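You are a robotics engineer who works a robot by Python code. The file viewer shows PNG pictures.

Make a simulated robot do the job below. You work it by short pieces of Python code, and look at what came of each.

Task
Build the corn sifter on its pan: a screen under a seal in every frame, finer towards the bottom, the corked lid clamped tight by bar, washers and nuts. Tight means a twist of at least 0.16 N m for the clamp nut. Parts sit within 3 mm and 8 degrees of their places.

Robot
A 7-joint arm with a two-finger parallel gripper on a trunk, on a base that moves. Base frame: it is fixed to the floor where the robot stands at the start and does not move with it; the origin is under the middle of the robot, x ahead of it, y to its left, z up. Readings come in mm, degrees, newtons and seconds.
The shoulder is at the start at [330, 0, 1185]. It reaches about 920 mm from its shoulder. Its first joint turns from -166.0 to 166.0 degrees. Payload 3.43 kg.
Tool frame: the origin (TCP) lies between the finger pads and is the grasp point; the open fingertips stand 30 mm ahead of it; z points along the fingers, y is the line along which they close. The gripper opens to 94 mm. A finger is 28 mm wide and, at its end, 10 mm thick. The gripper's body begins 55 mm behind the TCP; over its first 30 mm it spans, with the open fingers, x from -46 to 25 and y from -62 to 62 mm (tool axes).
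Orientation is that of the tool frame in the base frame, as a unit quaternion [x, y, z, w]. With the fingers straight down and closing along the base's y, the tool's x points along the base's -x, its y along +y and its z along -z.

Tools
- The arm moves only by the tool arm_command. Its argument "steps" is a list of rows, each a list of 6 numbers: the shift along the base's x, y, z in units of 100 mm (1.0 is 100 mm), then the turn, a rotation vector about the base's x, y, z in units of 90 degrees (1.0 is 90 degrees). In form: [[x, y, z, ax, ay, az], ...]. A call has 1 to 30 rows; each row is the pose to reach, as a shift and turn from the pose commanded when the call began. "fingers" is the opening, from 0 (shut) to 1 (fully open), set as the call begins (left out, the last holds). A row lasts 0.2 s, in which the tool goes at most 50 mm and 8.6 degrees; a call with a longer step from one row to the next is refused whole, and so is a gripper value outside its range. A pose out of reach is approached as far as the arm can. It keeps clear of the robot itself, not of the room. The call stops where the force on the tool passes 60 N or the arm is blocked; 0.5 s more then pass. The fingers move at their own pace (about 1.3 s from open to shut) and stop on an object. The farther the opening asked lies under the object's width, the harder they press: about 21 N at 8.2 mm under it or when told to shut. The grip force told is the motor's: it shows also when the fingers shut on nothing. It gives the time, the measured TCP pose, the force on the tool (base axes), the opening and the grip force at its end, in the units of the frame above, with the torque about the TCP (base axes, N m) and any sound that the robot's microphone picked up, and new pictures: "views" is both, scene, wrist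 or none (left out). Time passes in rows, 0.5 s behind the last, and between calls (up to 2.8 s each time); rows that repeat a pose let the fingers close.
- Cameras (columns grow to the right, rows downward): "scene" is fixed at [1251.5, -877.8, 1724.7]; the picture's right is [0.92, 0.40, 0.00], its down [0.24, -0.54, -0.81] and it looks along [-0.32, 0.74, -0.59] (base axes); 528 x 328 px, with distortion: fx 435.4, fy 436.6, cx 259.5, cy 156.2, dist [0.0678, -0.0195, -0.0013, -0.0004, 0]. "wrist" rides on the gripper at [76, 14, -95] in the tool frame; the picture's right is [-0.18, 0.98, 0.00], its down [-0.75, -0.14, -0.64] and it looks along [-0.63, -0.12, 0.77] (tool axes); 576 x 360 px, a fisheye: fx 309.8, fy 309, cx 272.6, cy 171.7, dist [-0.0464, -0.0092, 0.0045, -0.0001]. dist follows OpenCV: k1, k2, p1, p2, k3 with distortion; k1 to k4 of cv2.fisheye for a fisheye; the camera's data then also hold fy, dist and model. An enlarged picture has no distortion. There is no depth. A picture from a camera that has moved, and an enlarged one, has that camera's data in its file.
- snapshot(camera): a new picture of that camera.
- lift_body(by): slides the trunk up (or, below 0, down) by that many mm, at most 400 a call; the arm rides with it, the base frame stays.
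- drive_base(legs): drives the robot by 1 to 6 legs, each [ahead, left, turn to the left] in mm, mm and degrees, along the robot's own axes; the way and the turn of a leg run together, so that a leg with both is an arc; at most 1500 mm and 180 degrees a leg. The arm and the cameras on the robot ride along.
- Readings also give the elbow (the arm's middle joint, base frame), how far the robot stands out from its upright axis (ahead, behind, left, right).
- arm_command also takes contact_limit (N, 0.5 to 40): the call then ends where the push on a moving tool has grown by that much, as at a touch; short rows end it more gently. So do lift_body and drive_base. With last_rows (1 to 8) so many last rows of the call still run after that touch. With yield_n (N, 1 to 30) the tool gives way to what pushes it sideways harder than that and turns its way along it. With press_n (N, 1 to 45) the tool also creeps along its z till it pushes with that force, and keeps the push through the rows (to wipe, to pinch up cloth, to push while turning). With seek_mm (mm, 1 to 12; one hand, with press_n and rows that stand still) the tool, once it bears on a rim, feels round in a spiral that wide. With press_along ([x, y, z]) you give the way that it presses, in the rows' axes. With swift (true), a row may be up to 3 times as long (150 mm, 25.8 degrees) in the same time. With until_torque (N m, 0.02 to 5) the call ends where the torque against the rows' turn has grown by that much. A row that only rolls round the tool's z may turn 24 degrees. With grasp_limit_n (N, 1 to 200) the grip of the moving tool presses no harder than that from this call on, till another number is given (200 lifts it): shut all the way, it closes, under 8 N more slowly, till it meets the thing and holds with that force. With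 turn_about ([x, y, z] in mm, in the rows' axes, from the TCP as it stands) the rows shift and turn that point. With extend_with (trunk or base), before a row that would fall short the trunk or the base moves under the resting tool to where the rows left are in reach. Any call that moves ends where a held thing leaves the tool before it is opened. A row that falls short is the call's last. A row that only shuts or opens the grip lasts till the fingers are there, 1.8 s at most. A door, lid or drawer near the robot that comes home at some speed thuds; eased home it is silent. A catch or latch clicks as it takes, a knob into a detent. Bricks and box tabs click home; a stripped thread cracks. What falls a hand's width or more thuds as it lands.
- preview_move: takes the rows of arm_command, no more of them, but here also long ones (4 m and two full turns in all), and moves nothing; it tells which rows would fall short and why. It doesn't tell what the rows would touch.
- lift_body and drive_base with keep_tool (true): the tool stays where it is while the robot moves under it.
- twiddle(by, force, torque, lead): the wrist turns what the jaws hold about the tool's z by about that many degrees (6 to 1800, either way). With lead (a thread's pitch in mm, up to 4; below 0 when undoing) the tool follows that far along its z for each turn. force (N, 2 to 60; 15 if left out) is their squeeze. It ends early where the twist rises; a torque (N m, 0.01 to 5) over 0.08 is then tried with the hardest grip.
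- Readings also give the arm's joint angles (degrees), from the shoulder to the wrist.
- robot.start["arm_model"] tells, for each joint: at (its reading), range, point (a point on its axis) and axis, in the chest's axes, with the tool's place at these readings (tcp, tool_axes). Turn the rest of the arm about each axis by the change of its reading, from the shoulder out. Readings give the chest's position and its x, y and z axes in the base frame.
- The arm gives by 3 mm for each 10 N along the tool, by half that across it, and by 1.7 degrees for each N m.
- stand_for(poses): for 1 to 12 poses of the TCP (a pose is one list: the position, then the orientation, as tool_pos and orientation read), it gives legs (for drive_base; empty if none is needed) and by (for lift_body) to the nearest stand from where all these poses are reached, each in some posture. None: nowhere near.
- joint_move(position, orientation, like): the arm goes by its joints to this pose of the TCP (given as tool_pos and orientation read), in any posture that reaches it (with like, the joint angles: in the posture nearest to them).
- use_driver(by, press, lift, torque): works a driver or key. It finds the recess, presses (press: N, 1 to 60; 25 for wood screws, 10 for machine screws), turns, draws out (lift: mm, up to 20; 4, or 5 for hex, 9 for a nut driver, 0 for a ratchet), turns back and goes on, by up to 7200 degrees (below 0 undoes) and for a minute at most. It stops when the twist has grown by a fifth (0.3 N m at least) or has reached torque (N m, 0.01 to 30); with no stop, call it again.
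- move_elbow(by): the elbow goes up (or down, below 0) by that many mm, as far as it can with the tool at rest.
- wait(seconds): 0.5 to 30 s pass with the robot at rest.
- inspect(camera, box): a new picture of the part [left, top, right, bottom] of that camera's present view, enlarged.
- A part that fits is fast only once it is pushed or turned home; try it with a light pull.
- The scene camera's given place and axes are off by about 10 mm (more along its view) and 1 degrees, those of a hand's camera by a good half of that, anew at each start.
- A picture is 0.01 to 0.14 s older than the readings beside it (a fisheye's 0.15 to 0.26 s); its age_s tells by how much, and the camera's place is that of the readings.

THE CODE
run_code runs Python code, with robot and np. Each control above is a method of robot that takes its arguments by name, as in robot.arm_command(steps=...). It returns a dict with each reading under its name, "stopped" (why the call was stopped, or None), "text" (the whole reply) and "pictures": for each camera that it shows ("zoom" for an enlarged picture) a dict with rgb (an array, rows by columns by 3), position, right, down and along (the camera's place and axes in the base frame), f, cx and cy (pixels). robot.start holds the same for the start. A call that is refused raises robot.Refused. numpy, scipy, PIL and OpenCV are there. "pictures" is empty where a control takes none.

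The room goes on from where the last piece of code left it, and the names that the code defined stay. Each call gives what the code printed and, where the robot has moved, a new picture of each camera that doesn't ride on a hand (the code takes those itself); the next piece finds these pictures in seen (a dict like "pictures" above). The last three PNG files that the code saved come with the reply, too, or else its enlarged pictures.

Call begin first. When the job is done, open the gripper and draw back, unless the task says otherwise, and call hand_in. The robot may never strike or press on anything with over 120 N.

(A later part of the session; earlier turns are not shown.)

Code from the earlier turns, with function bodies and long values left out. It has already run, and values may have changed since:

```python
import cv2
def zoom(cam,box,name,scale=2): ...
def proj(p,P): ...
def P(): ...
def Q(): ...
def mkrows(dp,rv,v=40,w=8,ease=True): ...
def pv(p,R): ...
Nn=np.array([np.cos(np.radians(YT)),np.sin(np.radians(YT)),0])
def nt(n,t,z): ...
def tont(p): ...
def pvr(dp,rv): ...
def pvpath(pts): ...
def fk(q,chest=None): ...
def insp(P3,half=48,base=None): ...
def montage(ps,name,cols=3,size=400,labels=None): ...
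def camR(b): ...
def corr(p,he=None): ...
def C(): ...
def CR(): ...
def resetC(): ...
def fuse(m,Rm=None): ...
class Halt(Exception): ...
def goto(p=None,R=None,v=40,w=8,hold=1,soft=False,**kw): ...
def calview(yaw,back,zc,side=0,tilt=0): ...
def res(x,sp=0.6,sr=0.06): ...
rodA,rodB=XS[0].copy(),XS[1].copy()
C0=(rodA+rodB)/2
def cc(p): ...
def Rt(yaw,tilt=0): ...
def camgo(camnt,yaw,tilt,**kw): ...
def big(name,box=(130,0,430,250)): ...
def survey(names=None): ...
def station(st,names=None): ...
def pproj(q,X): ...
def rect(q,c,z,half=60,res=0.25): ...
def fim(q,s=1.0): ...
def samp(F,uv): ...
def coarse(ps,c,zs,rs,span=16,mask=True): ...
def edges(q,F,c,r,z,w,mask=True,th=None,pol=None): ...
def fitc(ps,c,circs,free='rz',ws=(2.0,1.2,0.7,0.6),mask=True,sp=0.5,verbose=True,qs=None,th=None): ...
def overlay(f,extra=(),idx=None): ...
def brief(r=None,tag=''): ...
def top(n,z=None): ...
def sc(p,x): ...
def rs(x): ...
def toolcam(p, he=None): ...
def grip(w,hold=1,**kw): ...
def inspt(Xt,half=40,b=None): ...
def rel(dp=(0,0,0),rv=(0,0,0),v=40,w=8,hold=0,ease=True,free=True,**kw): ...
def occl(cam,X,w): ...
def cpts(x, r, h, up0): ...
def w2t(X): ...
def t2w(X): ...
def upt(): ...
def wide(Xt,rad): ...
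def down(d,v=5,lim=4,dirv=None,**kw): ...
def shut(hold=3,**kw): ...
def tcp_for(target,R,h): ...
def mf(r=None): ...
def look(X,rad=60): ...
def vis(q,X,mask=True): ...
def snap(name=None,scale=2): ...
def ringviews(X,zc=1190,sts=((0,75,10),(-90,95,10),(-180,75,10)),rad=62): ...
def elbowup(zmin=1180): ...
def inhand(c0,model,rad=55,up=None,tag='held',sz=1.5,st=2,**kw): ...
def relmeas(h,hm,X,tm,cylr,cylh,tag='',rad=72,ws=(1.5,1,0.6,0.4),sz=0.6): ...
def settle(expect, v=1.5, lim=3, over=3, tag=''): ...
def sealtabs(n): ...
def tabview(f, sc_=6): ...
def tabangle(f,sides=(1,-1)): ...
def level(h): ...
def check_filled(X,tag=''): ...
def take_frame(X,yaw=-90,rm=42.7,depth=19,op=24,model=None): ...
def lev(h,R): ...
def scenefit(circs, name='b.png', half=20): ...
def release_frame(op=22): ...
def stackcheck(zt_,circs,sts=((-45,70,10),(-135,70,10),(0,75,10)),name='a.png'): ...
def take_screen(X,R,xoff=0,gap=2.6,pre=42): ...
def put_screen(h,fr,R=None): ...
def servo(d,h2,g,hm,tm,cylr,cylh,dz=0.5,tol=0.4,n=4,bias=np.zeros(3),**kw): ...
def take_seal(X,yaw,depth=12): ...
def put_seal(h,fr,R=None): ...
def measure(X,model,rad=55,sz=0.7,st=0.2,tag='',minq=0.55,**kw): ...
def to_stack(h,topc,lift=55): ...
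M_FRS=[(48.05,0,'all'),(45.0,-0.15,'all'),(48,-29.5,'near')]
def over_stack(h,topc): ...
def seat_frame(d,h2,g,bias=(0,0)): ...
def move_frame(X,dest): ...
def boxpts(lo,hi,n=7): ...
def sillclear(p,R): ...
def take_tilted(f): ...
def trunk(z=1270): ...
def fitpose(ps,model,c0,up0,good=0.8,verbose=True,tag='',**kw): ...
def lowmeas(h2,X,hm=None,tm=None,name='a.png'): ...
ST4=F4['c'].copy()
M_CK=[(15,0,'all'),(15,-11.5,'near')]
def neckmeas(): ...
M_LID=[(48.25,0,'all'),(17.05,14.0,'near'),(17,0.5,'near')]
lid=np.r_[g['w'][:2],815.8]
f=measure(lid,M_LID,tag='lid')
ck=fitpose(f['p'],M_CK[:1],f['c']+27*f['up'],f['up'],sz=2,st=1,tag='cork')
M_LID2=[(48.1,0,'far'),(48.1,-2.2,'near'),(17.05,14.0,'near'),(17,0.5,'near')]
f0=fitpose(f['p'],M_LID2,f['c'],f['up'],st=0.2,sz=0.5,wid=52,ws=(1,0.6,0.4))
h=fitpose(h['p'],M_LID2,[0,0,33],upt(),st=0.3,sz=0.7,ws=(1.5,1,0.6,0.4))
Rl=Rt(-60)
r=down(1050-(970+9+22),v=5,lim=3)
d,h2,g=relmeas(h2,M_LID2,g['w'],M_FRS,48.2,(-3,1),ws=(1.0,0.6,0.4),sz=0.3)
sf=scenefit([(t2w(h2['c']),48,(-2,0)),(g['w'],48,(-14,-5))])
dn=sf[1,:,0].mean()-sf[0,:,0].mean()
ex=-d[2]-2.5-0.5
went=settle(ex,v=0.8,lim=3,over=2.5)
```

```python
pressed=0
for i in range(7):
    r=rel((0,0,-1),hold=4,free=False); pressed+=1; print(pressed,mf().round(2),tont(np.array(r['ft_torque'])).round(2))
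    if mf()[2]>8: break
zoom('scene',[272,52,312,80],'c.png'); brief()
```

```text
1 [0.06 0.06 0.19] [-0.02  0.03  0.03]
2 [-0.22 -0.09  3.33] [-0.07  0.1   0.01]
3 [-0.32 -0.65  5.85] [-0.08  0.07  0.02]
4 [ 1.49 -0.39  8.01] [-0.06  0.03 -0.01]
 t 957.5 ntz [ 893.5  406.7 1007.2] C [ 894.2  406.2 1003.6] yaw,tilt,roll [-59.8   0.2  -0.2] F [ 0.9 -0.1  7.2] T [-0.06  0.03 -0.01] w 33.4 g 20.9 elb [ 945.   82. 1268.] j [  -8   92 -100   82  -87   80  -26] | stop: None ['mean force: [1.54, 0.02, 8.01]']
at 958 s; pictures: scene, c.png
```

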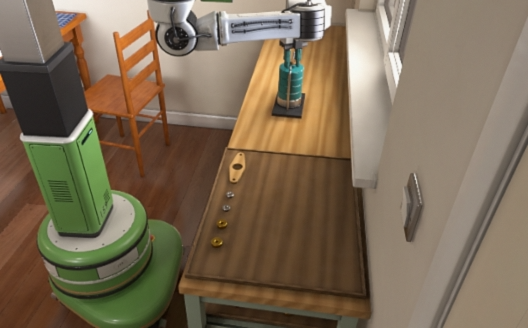

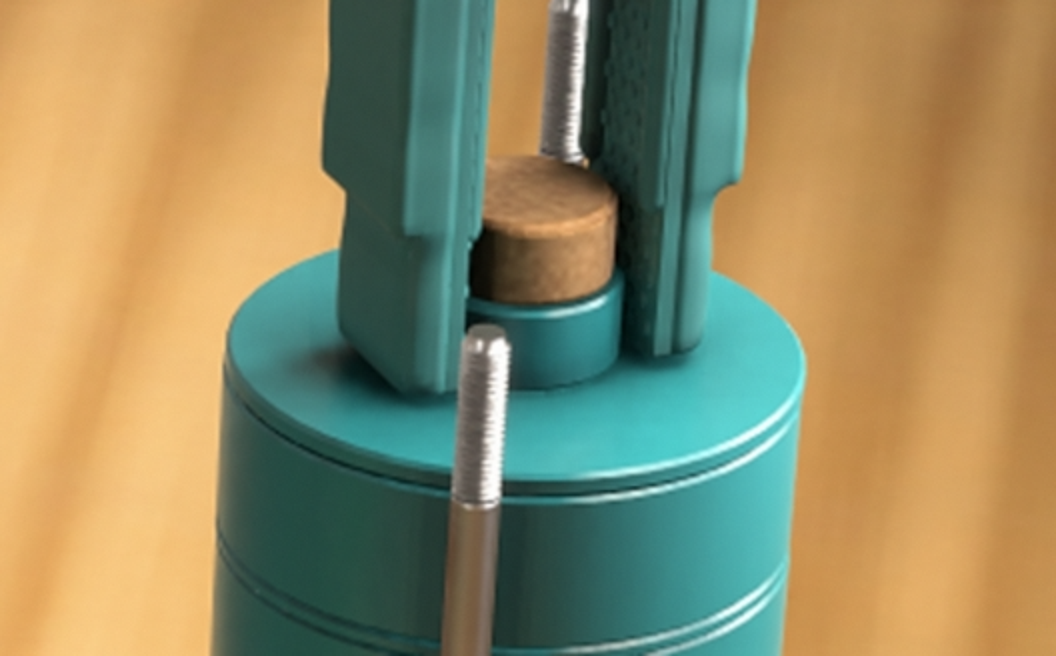

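```python
rel((0,0,pressed-0.8),v=2,free=False); grip(50,hold=3); rel((0,0,32),v=6,free=False); rel((0,0,1090-C()[2]),v=25); grip(94,hold=2)
F5=stackcheck(973.5,[(48.1,973.0),(17.05,987),(15,1001)])
zoom('scene',[265,55,317,115],'c.png')
```

```text
rod offs [[0.12, -0.95], [0.17, -1.3]]
  rod offs [[1.25, 0.8], [1.24, -0.48]]
  rod offs [[0.2, -0.59]]
[894.2 407.  973.8] [[48.1, 973.77], [17.05, 987.41], [14.99, 1001.36]] inl 604 / 713 off 0.6
stack - rods mid [0.71 0.49] z [ 973.8  987.4 1001.4]
at 975 s; pictures: scene, a.png, b.png, c.png
```

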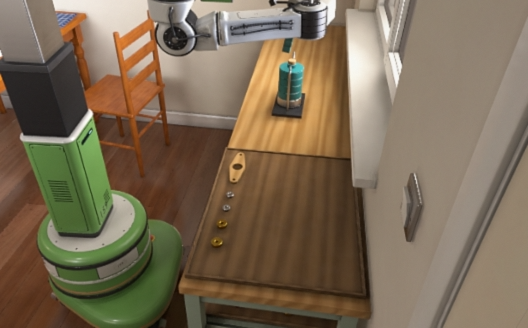

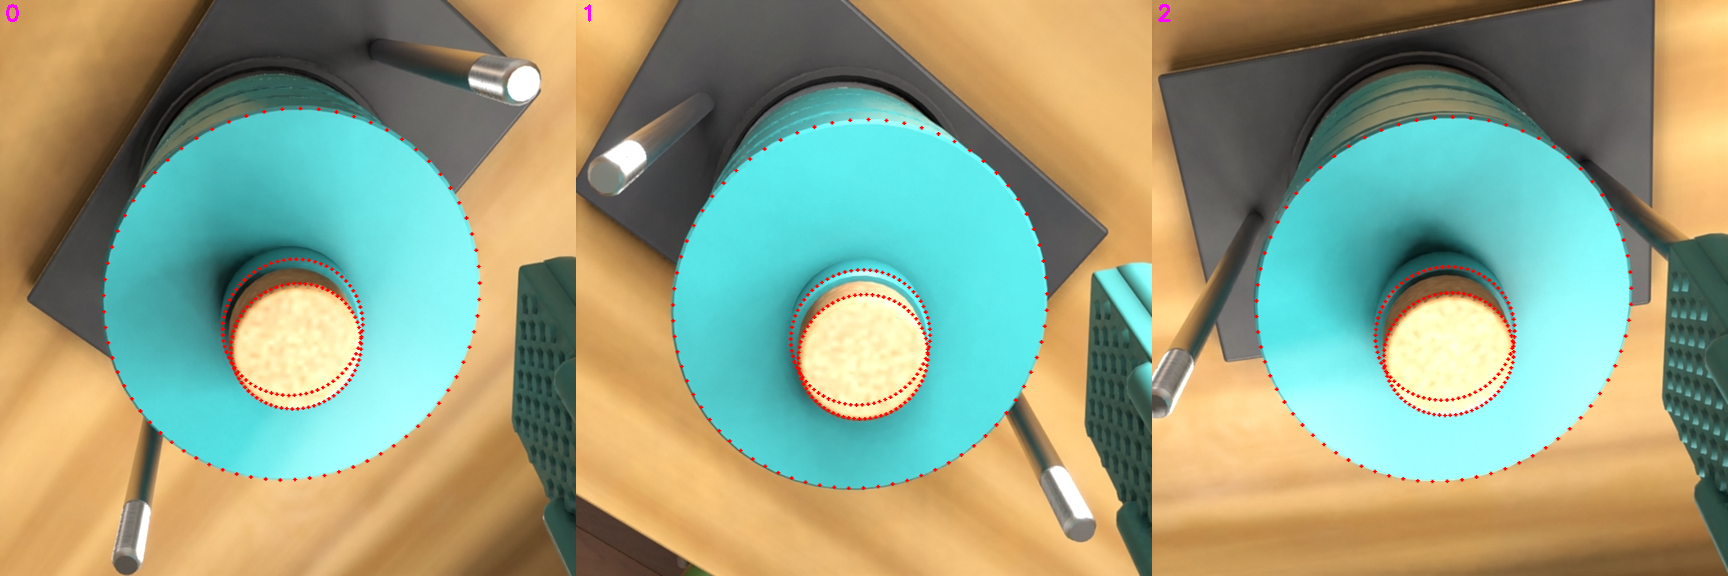

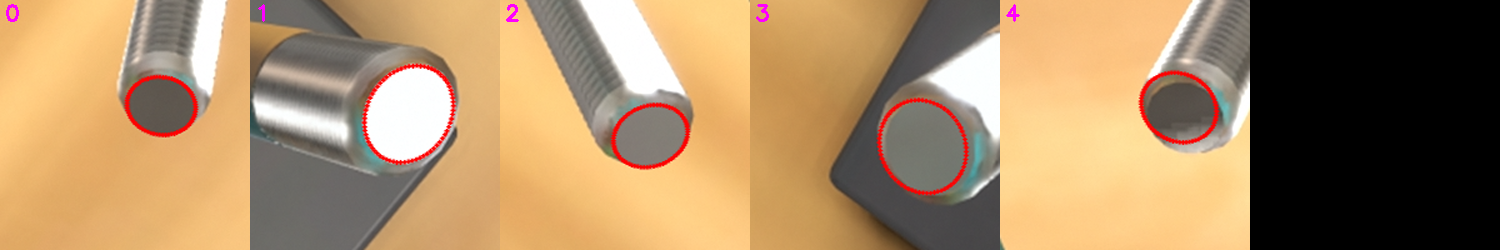

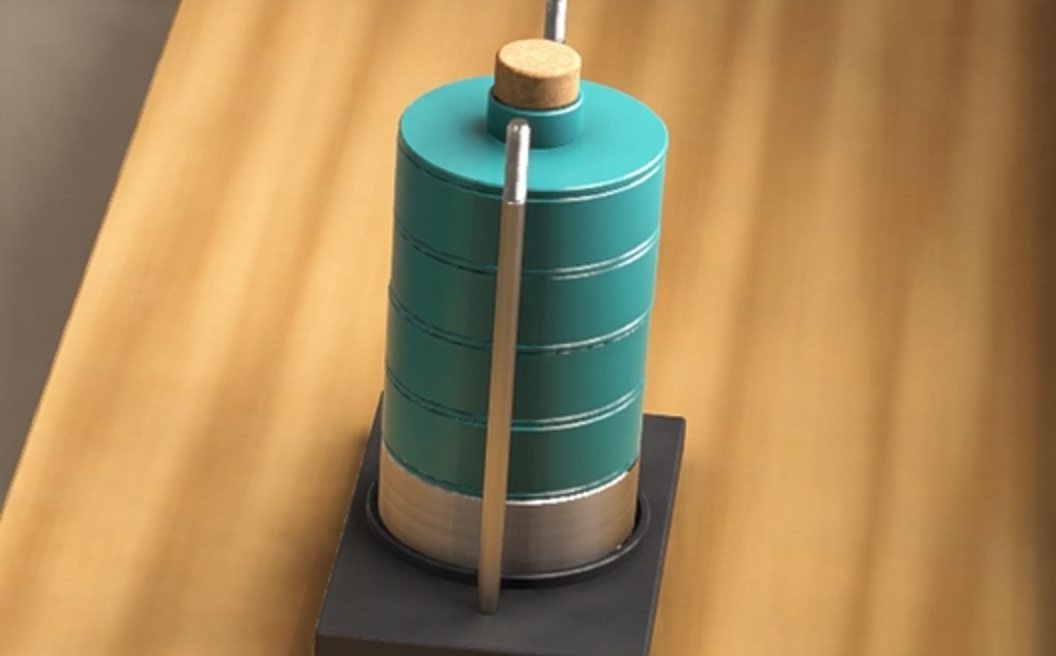

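```python
LIDC=F5['c'].copy()
goto(nt(900,200,1085),Rt(-60)); goto(nt(880,-30,980),Rt(-78.7),fingers=62/94); trunk(1330)
bar=top('bar'); Rg=Rt(-78.7)
t=pvpath([(np.r_[bar[:2],930],Rg),(np.r_[bar[:2],839],Rg),(np.r_[bar[:2],900],Rg),(nt(880,0,950),Rg)]); print(t); assert 'every row' in t
goto(np.r_[bar[:2],920],Rg,v=25); goto(np.r_[bar[:2],862],Rg,v=15,hold=2); brief()
def inspx(Xt,half=40,b=None):
    # enlargement centred as near as possible on a tool-frame point, also at the picture's top edge
    b=b or snap(); u,v=proj(toolcam(b),Xt)[0]
    if v-half>=0: return inspt(Xt,half,b)
    half=max(half,half+10-v) if v<10 else half
    vv=max(v,10); box=[int(round(x)) for x in (u-half,0,u+half,2*vv)]
    p=robot.inspect(camera='wrist',box=box)['pictures']['zoom']; p['base']=b; return p
def barfit(c0,ang0,up0,far=True):
    b=snap(); up0=np.array(up0,float); ex=np.array([np.cos(np.radians(ang0)),np.sin(np.radians(ang0)),0]); ex-=up0*(ex@up0)
    pc=inspx(c0,62,b); fc=fitpose(pc,[(17.57,0,'all')],c0,up0,sz=1.0,st=0.3,tag='centre')
    pn=inspx(fc['c']+68*ex,30,b); fn=fitpose(pn,[(4.9,0,'all')],fc['c']+68*ex,up0,sz=0.5,st=0.1,ws=(2,1,0.5,0.3),tag='near hole')
    v=fn['c']-fc['c']; out=dict(c=fc['c'],near=fn['c'],ims=fc['ims']+fn['ims'],ang=np.degrees(np.arctan2(v[1],v[0])),up=up0)
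    if far:
        pf=inspx(fc['c']-v,25,b); ff=fitpose(pf,[(4.9,0,'all')],fc['c']-v,up0,sz=0.5,st=0.1,ws=(1.5,1,0.5,0.3),tag='far hole',good=0); out['far']=ff['c']; out['ims']+=ff['ims']
    print('angle',round(out['ang'],2),'len',round(np.linalg.norm(v),2)); return out
bf=barfit(w2t(bar),10.65,upt()); montage(bf['ims'],'a.png',3,576)
```

```text
trunk 1262.2 -> 1283.8 None
every row is in reach
 t 984.5 ntz [757.7 -48.5 860.4] C [757.3 -49.3 861.4] yaw,tilt,roll [-78.8   0.2   0.1] F [0.4 0.8 0.6] T [ 0.01 -0.   -0.01] w 61.9 g 0.2 elb [ 755. -358. 1195.] j [  72   80 -134  140 -131   71  -18] | stop: None ['mean force: [-0.21, -0.21, 0.08]']
centre c [-0.22  0.02 41.38] moved [ 0.23  0.28 -2.04] dtilt 0.13 q 0.99 tries 0
near hole c [66.28 12.39 41.49] moved [-0.32 -0.2   0.04] dtilt 0.0 q 0.94 tries 0
far hole c [-66.86 -12.32  41.18] moved [-0.13  0.03 -0.09] dtilt 0.0 q 1.0 tries 0
angle 10.53 len 67.65
at 985 s; pictures: scene, a.png
```

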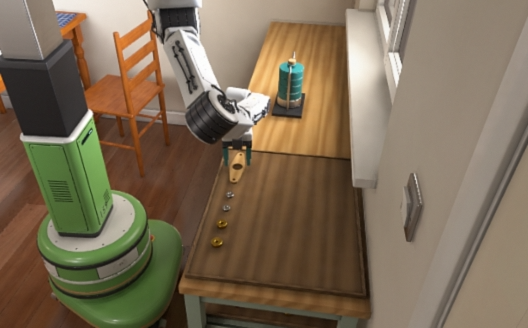

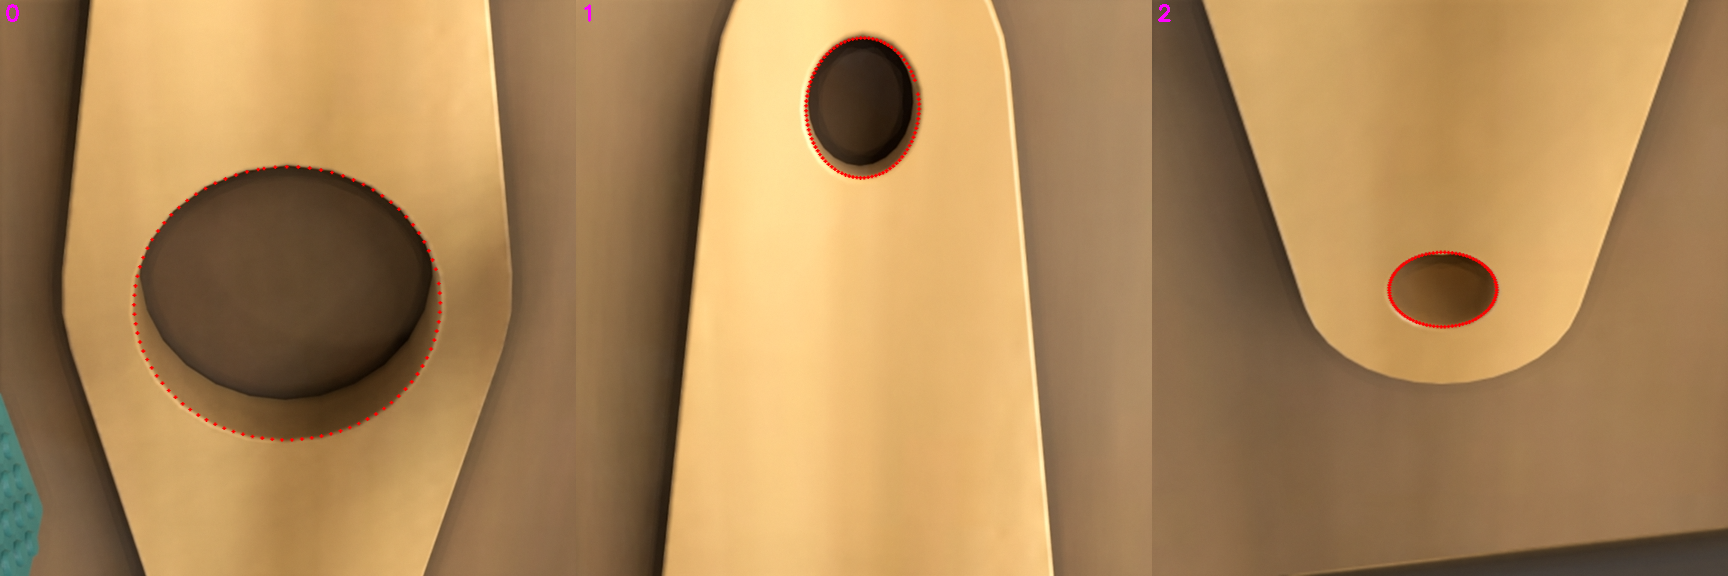

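```python
r=down(21.2,v=3,lim=3); brief()
if r['stopped']: rel((0,0,1.5),free=False)
shut(); brief()
rel((0,0,15),v=4); rel(nt(25,0,35),v=12); rel(nt(80,20,40),v=20,hold=2); brief()
bh=barfit(np.array([0,0,20.9]),10.6,upt()); montage(bh['ims'],'a.png',3,576)
snap('b.png')
```

```text
t 986.5 ntz [756.5 -49.7 840.5] C [757.3 -49.3 840.2] yaw,tilt,roll [-78.8   0.2   0.1] F [0.5 0.2 0.6] T [-0.01 -0.03  0.01] w 61.9 g 0.1 elb [ 758. -352. 1181.] j [  71   79 -136  137 -134   70  -18] | stop: None 
 t 987.8 ntz [756.4 -49.2 840. ] C [757.3 -49.3 840.2] yaw,tilt,roll [-78.7  -0.2  -0.4] F [ 1.  -0.1  0.4] T [0.   0.   0.03] w 51.4 g 21.2 elb [ 759. -355. 1179.] j [  71   78 -136  137 -134   71  -18] | stop: None ['mean force: [0.26, -0.35, 0.25]']
 t 992.2 ntz [862.7 -29.2 930.4] C [861.9 -29.4 930.4] yaw,tilt,roll [-78.7  -0.2  -0.4] F [ 1.  -0.1  0. ] T [0.02 0.   0.  ] w 51.4 g 20.6 elb [ 809. -334. 1248.] j [  64   87 -117  131 -110   72  -26] | stop: None ['mean force: [0.54, 0.25, -0.65]']
centre c [ 0.5   0.57 20.38] moved [ 0.5   0.57 -0.52] dtilt 0.03 q 0.97 tries 0
near hole c [66.64 12.5  19.98] moved [-0.71 -0.57 -0.37] dtilt 0.0 q 1.0 tries 0
far hole c [-65.63 -11.37  20.79] moved [0. 0. 0.] dtilt 0.0 q 0.0 tries 0
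angle 10.23 len 67.2
at 992 s; pictures: scene, a.png, b.png
```

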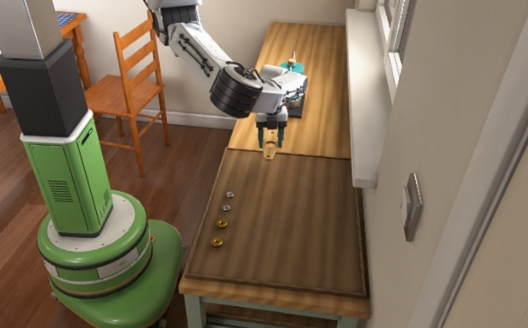

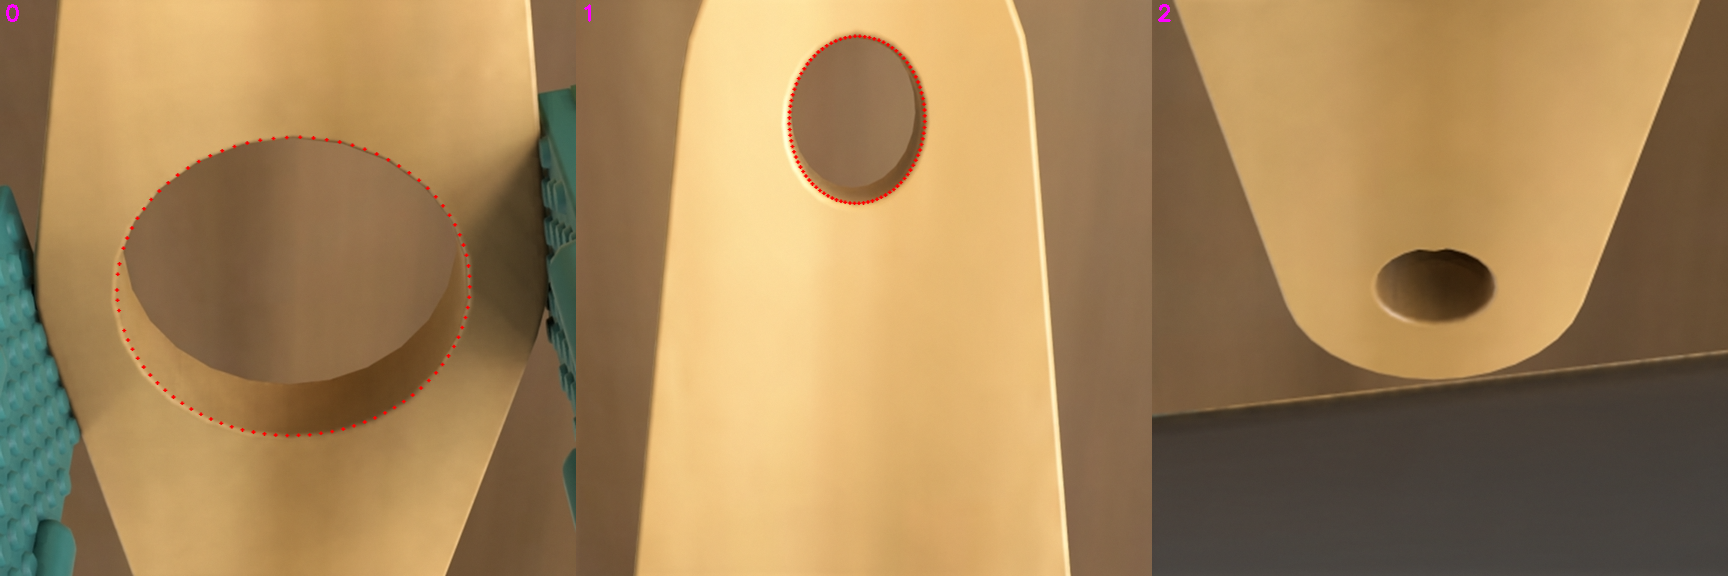

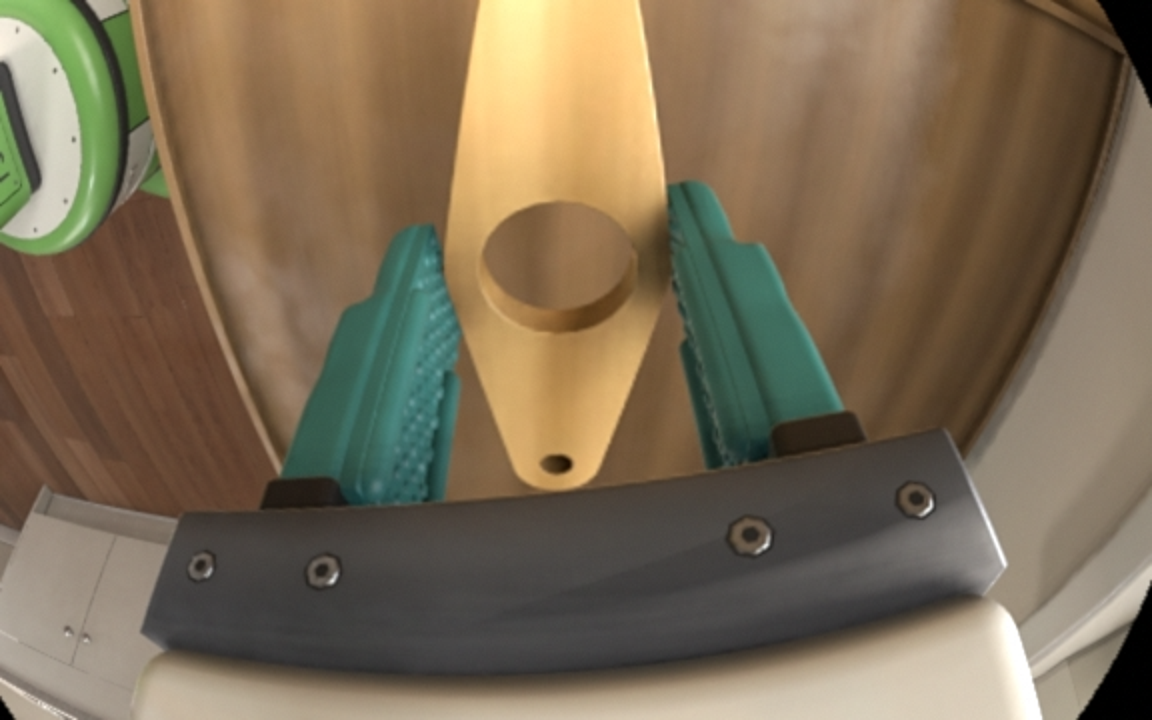

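```python
_occl=occl
def occl(cam,X,w):
    boxes=[((-27,-64,-140),(25,64,-55.5))]
    for s in(-1,1):
        for (a,b,z0,z1,xx) in [(-0.8,11,4,31,15),(-3.2,17,-55,8.5,15.5),(-3,19,-55,-35,18)]:
            ys=sorted((s*(w/2+a),s*(w/2+b))); boxes.append(((-xx,ys[0],z0),(xx,ys[1],z1)))
    D=X-cam; hit=np.zeros(len(X),bool)
    for lo,hi in boxes:
        with np.errstate(divide='ignore',invalid='ignore'):
            t1=(np.array(lo)-cam)/D; t2=(np.array(hi)-cam)/D
        tn=np.minimum(t1,t2).max(1); tf=np.maximum(t1,t2).min(1)
        hit|=(tn<tf)&(tn<1)&(tf>0)
    return hit
bh=barfit(np.array([0,0,20.7]),10.6,upt())
print(np.linalg.norm(bh['near']-bh['far']),(bh['near']+bh['far'])/2,np.degrees(np.arctan2(*(bh['near']-bh['far'])[[1,0]])))
ang=np.degrees(np.arctan2(*(bh['near']-bh['far'])[[1,0]])); bc=(bh['near']+bh['far'])/2
ra=np.degrees(np.arctan2(*tont(rodB-rodA)[[1,0]])); print('rods',ra)
Rb=Rt(ra+ang-180)
goto(nt(870,150,1085),Rb,v=30); tb=tcp_for(np.r_[C0[:2],1010+11+30],Rb,bc); goto(tb+[0,0,15]-Nn*70,Rb,v=25); elbowup(1280); goto(tb-Nn*70,Rb,hold=2); brief()
M_TIP=[(2.9,0,'all')]
def tipfit(X,cyl=(),tag='tip',half=24):
    c=w2t(X); p=inspx(c,half); f=fitpose(p,M_TIP+[(4.0,-1.1,'near')],c,upt(),sz=0.3,st=0.1,ws=(1.5,0.8,0.4,0.25),cyl=cyl,tag=tag,good=0.7); f['w']=t2w(f['c']); return f
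RA=np.r_[rodA[:2],1010.0]; RB=np.r_[rodB[:2],1010.0]
a=tipfit(RA); b=tipfit(RB); v=b['c']-a['c']; print(np.linalg.norm(v),np.degrees(np.arctan2(v[1],v[0])),tont(a['w']),tont(b['w']))
montage(bh['ims']+a['ims']+b['ims'],'a.png',3,480); snap('b.png')
```

```text
centre c [ 0.51  0.57 20.35] moved [ 0.51  0.57 -0.35] dtilt 0.04 q 0.98 tries 0
near hole c [66.64 12.5  19.96] moved [-0.72 -0.57 -0.36] dtilt 0.0 q 1.0 tries 0
far hole c [-65.95 -11.66  20.83] moved [-0.33 -0.29  0.09] dtilt 0.01 q 0.99 tries 0
angle 10.23 len 67.19
134.76965819301248 [ 0.34565327  0.4225321  20.39774233] 10.32907953372775
rods 88.52194850363139
 t 998.1 ntz [ 823.2  406.4 1070.6] C [ 823.2  406.2 1071.2] yaw,tilt,roll [-81.    0.1   0.1] F [-0.4  1.1  0. ] T [-0.05 -0.05 -0.03] w 51.4 g 21.2 elb [ 942.   97. 1300.] j [-11  93 -94  91 -87  85   7] | stop: None ['mean force: [0.01, 0.37, -0.19]']
tip c [-77.64  57.3   61.2 ] moved [0. 0. 0.] dtilt 0.0 q 0.0 tries 17
tip c [57.17 81.91 61.12] moved [ 0.56  0.08 -0.12] dtilt 0.01 q 0.87 tries 0
137.03737824715884 10.345327546798584 [ 891.73976849  338.34455574 1010.        ] [ 895.25401065  475.33681466 1010.11888905]
at 998 s; pictures: scene, a.png, b.png
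```

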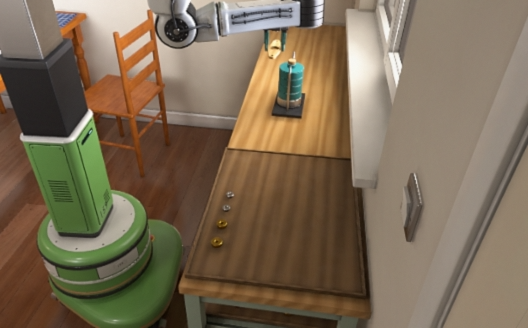

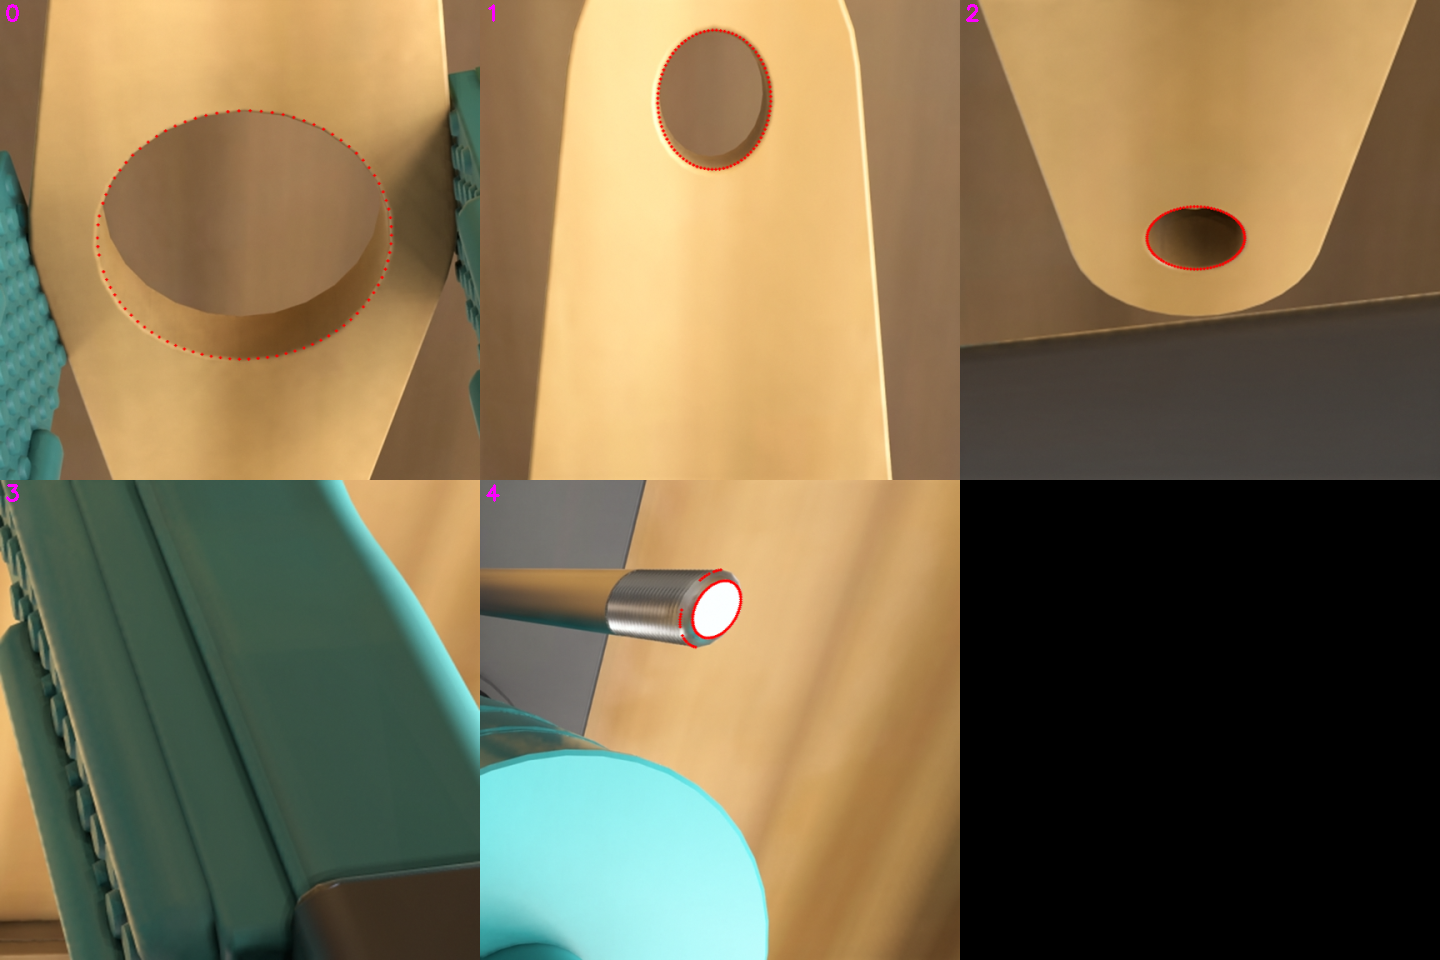

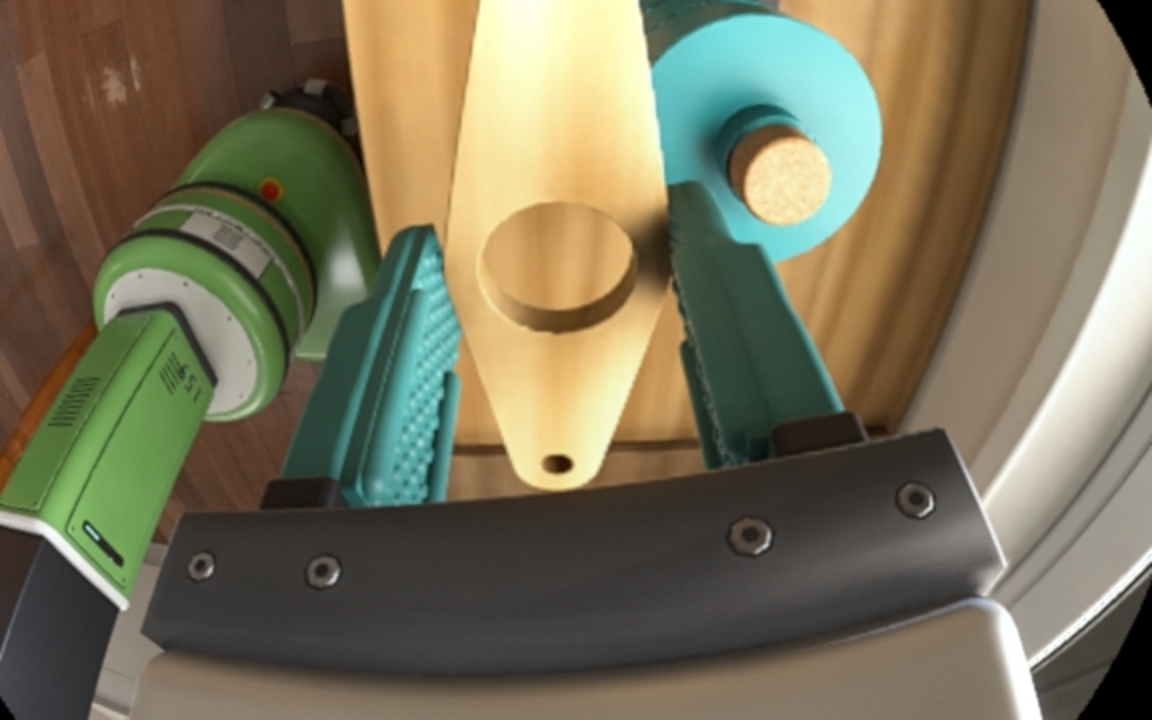

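```python
RB=b['w'].copy()
rel(Nn*37,v=10,hold=2)
a=tipfit(RA); b=tipfit(RB); v=b['c']-a['c']; print(np.linalg.norm(v),np.degrees(np.arctan2(v[1],v[0])),tont(a['w']),tont(b['w']))
ims=a['ims']+b['ims']
RAm,RBm=a['w'].copy(),b['w'].copy()
bnear=np.array([66.55,12.5,21.3]); bfar=np.array([-67.1,-11.9,21.3])
d=CR().apply(b['c']-bnear); rel([d[0],d[1],0],v=10,hold=2); rel([0,0,d[2]+11+12],v=8,hold=2,free=False)
b=tipfit(RBm,half=24); print('tip-hole',tont(CR().apply(b['c']-bnear)).round(2))
montage(ims+b['ims'],'a.png',3,576)
zoom('scene',[270,38,314,80],'b.png')
```

```text
tip c [-71.11  20.88  61.24] moved [ 0.79  0.03 -0.02] dtilt 0.0 q 0.91 tries 0
tip c [63.49 45.86 61.08] moved [ 0.58  0.35 -0.12] dtilt 0.0 q 0.99 tries 0
136.892430493616 10.511421275044219 [ 891.64362544  339.12522905 1010.02161138] [ 895.50581384  475.96299144 1010.24027111]
tip c [65.75 11.83 44.4 ] moved [-0.77 -0.69 -0.01] dtilt 0.0 q 0.53 tries 17
tip-hole [ -0.55  -0.88 -23.1 ]
at 1003 s; pictures: scene, a.png, b.png
```

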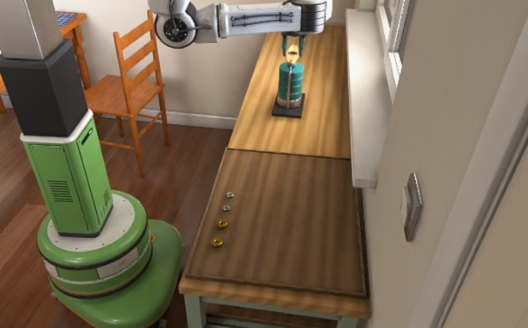

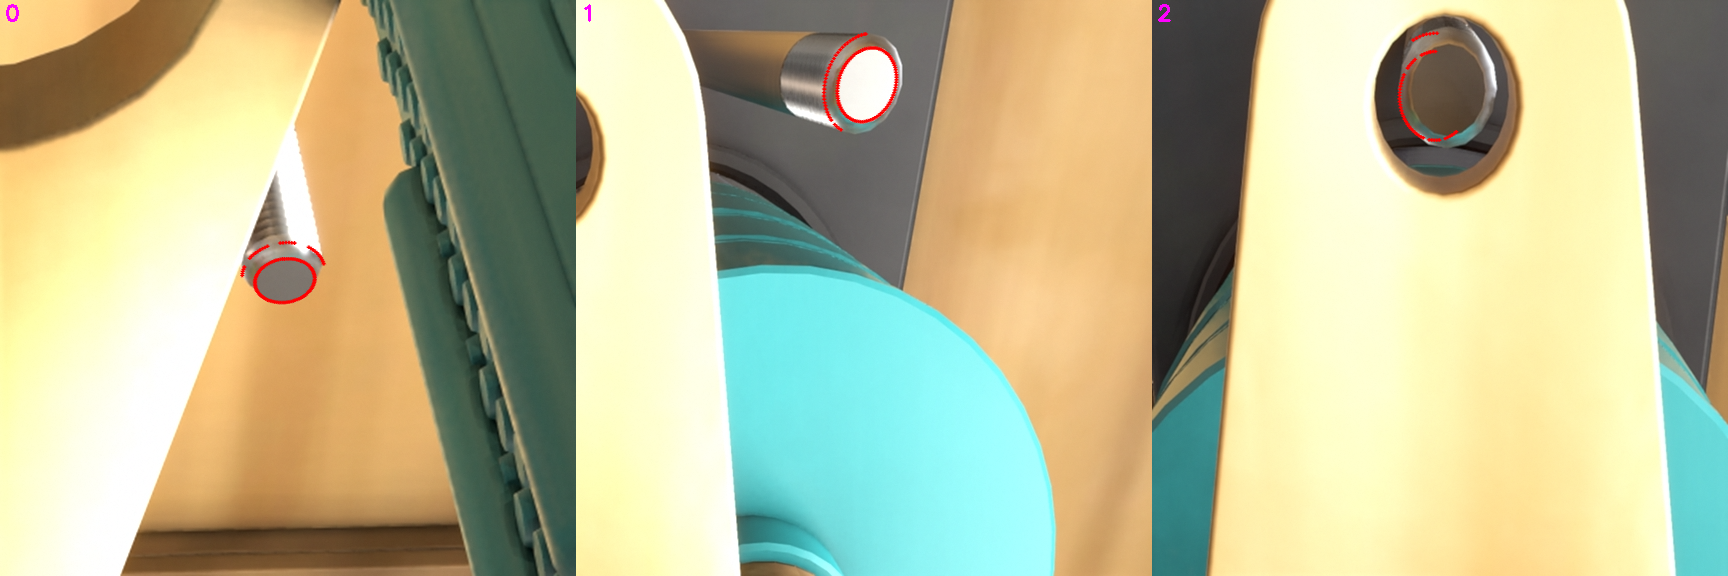

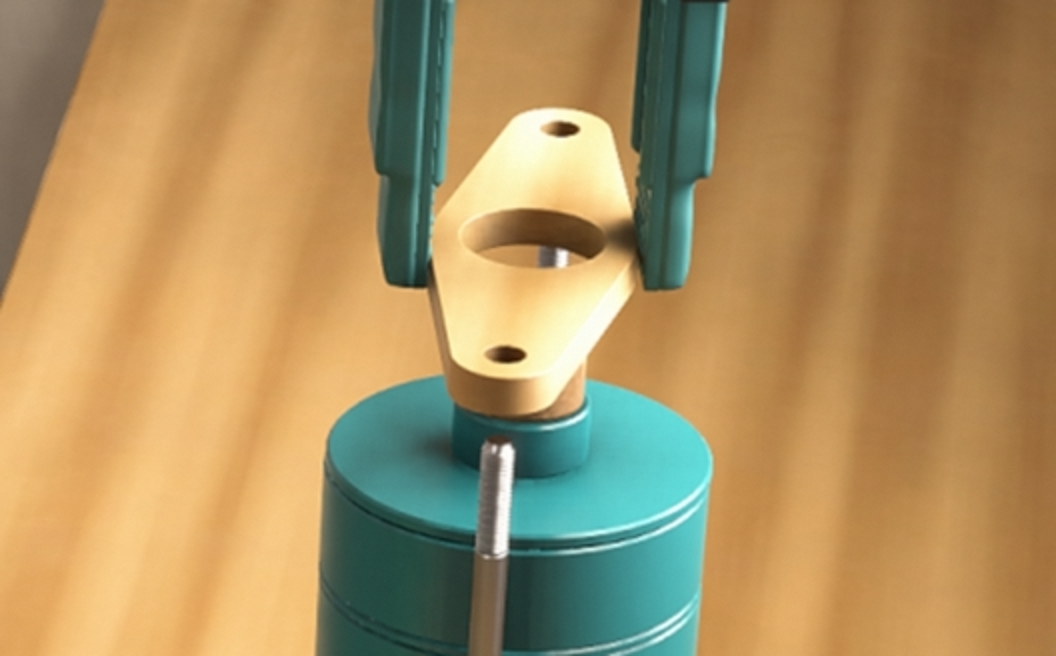

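```python
def through(zt_,name='a.png'):
    rel(hold=2); c=np.array([bnear[0],bnear[1],zt_]); p=inspx(c,24); q=toolcam(p); ims=[]
    for zz in(bnear[2],zt_):
        a_=np.arange(-8,8,1/36); A,B=np.meshgrid(a_,a_); X=np.array([bnear[0],bnear[1],zz])+A[...,None]*[0,1,0]-B[...,None]*[1,0,0]
        uv=pproj(q,X).astype(np.float32); im=cv2.remap(q['rgb'],uv[...,0],uv[...,1],cv2.INTER_CUBIC)
        for r_ in((4.9,) if zz==bnear[2] else (2.9,4.0)): cv2.circle(im,(288,288),int(r_*36),(255,0,0),1)
        ims.append(im)
    montage(ims,name,2,576)
rel(rv=CR().apply([0,0,0.18]),dp=[0,0,-6],free=False)
through(w2t(np.r_[RBm[:2],1010.8])[2])
print(tont(CR().apply([1,0,0])),tont(CR().apply([0,1,0])))
```

```text
[-0.15177128  0.98841541  0.00068202] [ 0.98841549  0.1517716  -0.00044249]
at 1004 s; pictures: scene, a.png
```

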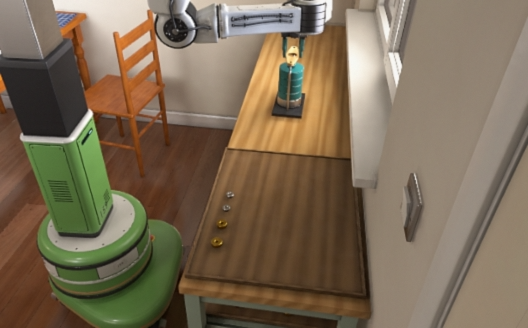

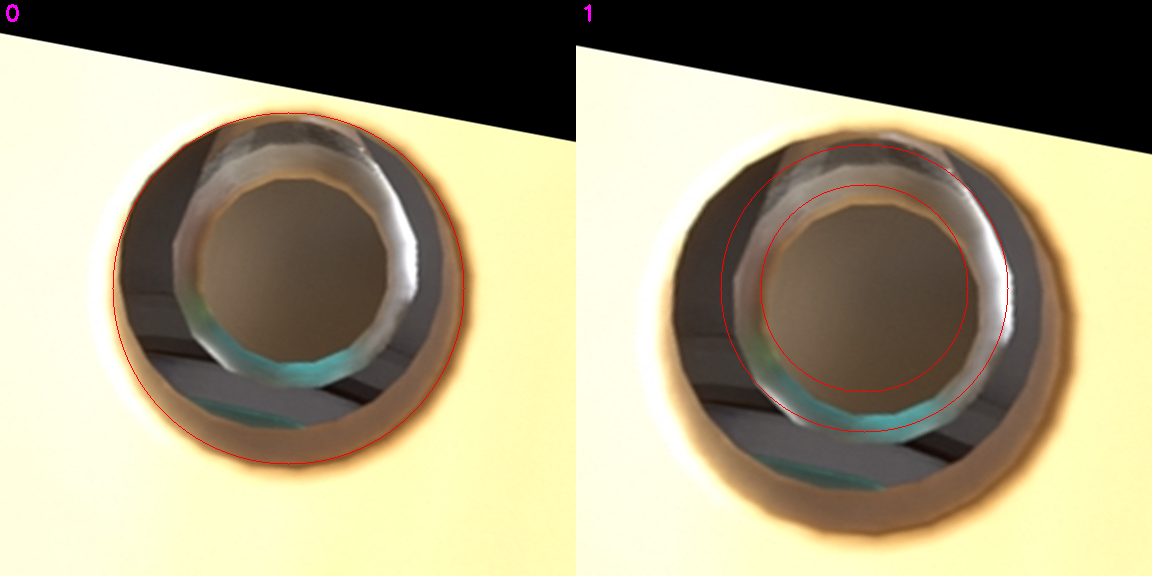

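```python
rel(CR().apply([-0.2,0.5,0])+[0,0,-0.5],free=False)
print('bar top',t2w(bc)[2])
z0=C()[2]; went=settle(22,v=1.0,lim=3,over=0)
print(mf(rel(hold=4)).round(2))
if went>21:
    went=settle(20,v=1.0,lim=3,over=3)
    print(mf(rel(hold=4)).round(2))
print('total',z0-C()[2]); brief()
through(w2t(np.r_[RBm[:2],1010.8])[2]); zoom('scene',[270,45,314,80],'b.png')
```

```text
bar top 1027.7080091313194
 went 22.0 of 22 free F [-1.1  0.7  0. ] T [ 0.02  0.   -0.09]
[-1.17 -0.22 -0.38]
 went 17.1 of 20 stopped F [-1.8 -0.2 -0.8] T [ 0.03  0.02 -0.07]
[-1.4  -0.2  -0.76]
total 39.105695946621154
 t 1015.2 ntz [ 893.9  408.7 1009.3] C [ 894.   408.2 1009. ] yaw,tilt,roll [-81.3   0.    0.2] F [-0.8 -0.5  0. ] T [-0.02  0.04 -0.12] w 51.2 g 20.5 elb [ 947.   88. 1260.] j [ -8  88 -98  81 -91  82  -4] | stop: None ['mean force: [-1.29, -0.57, -0.76]']
at 1016 s; pictures: scene, a.png, b.png
```

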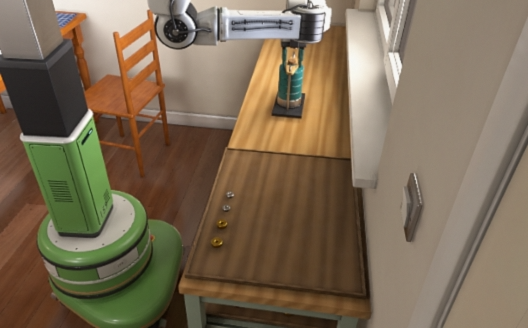

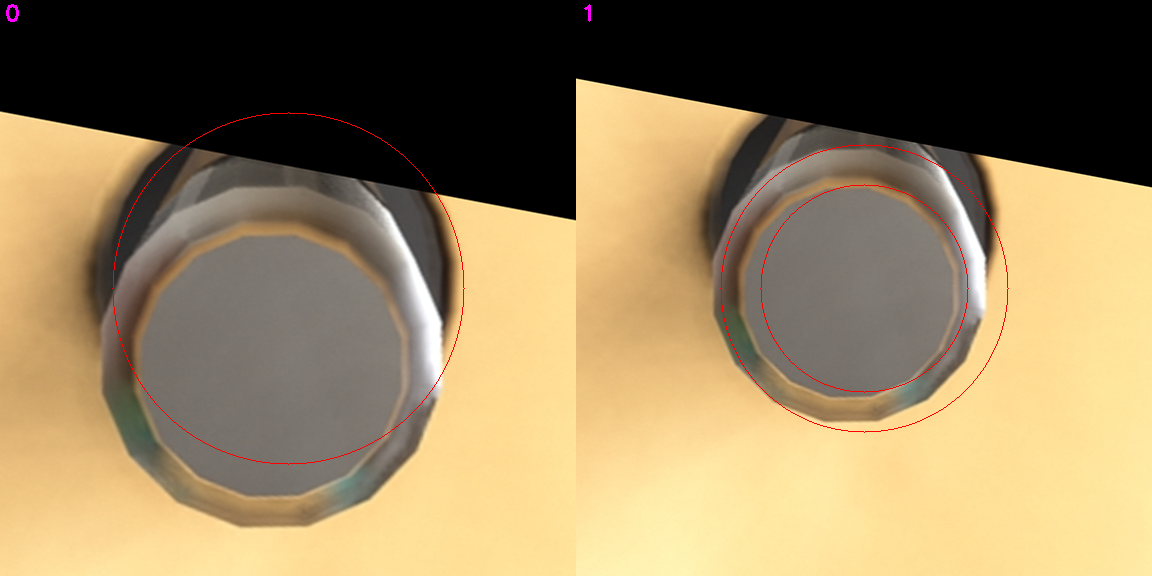

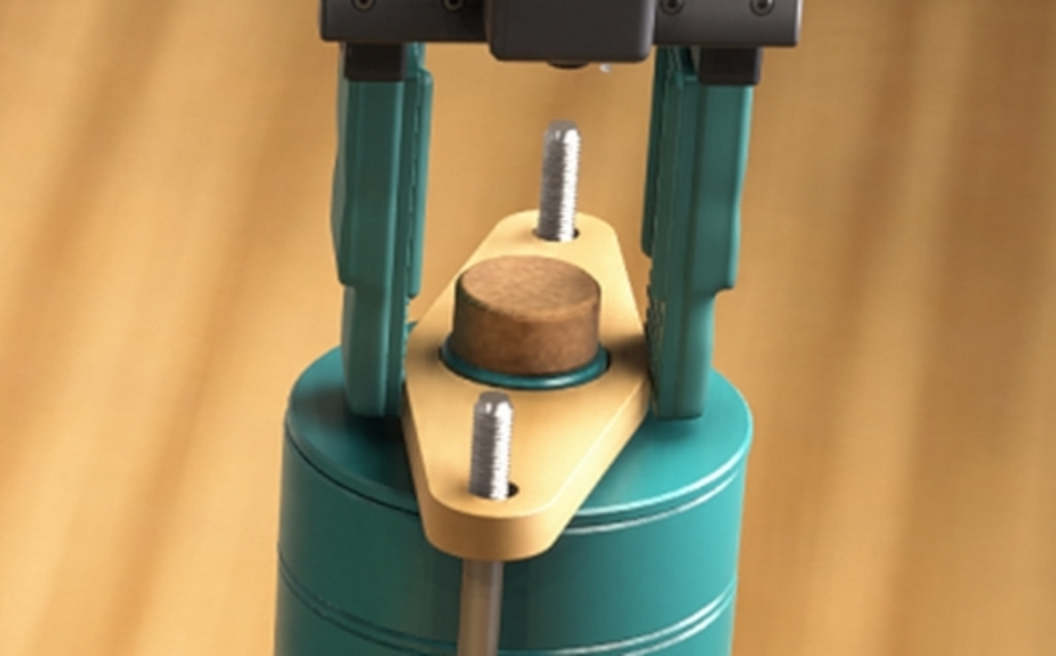

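```python
pressed=0
for i in range(7):
    r=rel((0,0,-1),hold=4,free=False); pressed+=1; print(pressed,mf().round(2),tont(np.array(r['ft_torque'])).round(2))
    if mf()[2]>5: break
brief(); rel((0,0,1.5),v=2,free=False); grip(66,hold=3); rel((0,0,30),v=6,free=False); rel((0,0,1085-C()[2]),v=25); grip(94,hold=1)
zoom('scene',[270,45,314,80],'b.png')
BV=ringviews(np.r_[C0[:2],986],zc=1195,sts=((-45,70,10),(-135,70,10),(0,60,10)),rad=85)
montage(BV,'a.png',3,576)
```

```text
1 [-1.08 -0.02  0.14] [-0.02  0.07 -0.08]
2 [-0.98 -0.56  2.71] [ 0.09  0.04 -0.07]
3 [-1.01  0.41  2.4 ] [ 0.11  0.04 -0.09]
4 [-3.05 -1.25  4.62] [ 0.07  0.05 -0.14]
5 [-3.41 -0.14  4.75] [ 0.11  0.04 -0.2 ]
6 [-3.32 -2.12  7.53] [ 0.06 -0.04 -0.18]
 t 1022.5 ntz [ 893.1  408.  1008. ] C [ 894.   408.2 1003. ] yaw,tilt,roll [-81.3   0.4   0.1] F [-3.3 -2.5  7.4] T [ 0.06 -0.04 -0.18] w 51.2 g 21.1 elb [ 946.   83. 1259.] j [ -8  87 -98  81 -91  82  -4] | stop: None ['mean force: [-2.63, -2.93, 7.53]']
at 1039 s; pictures: scene, b.png, a.png
```

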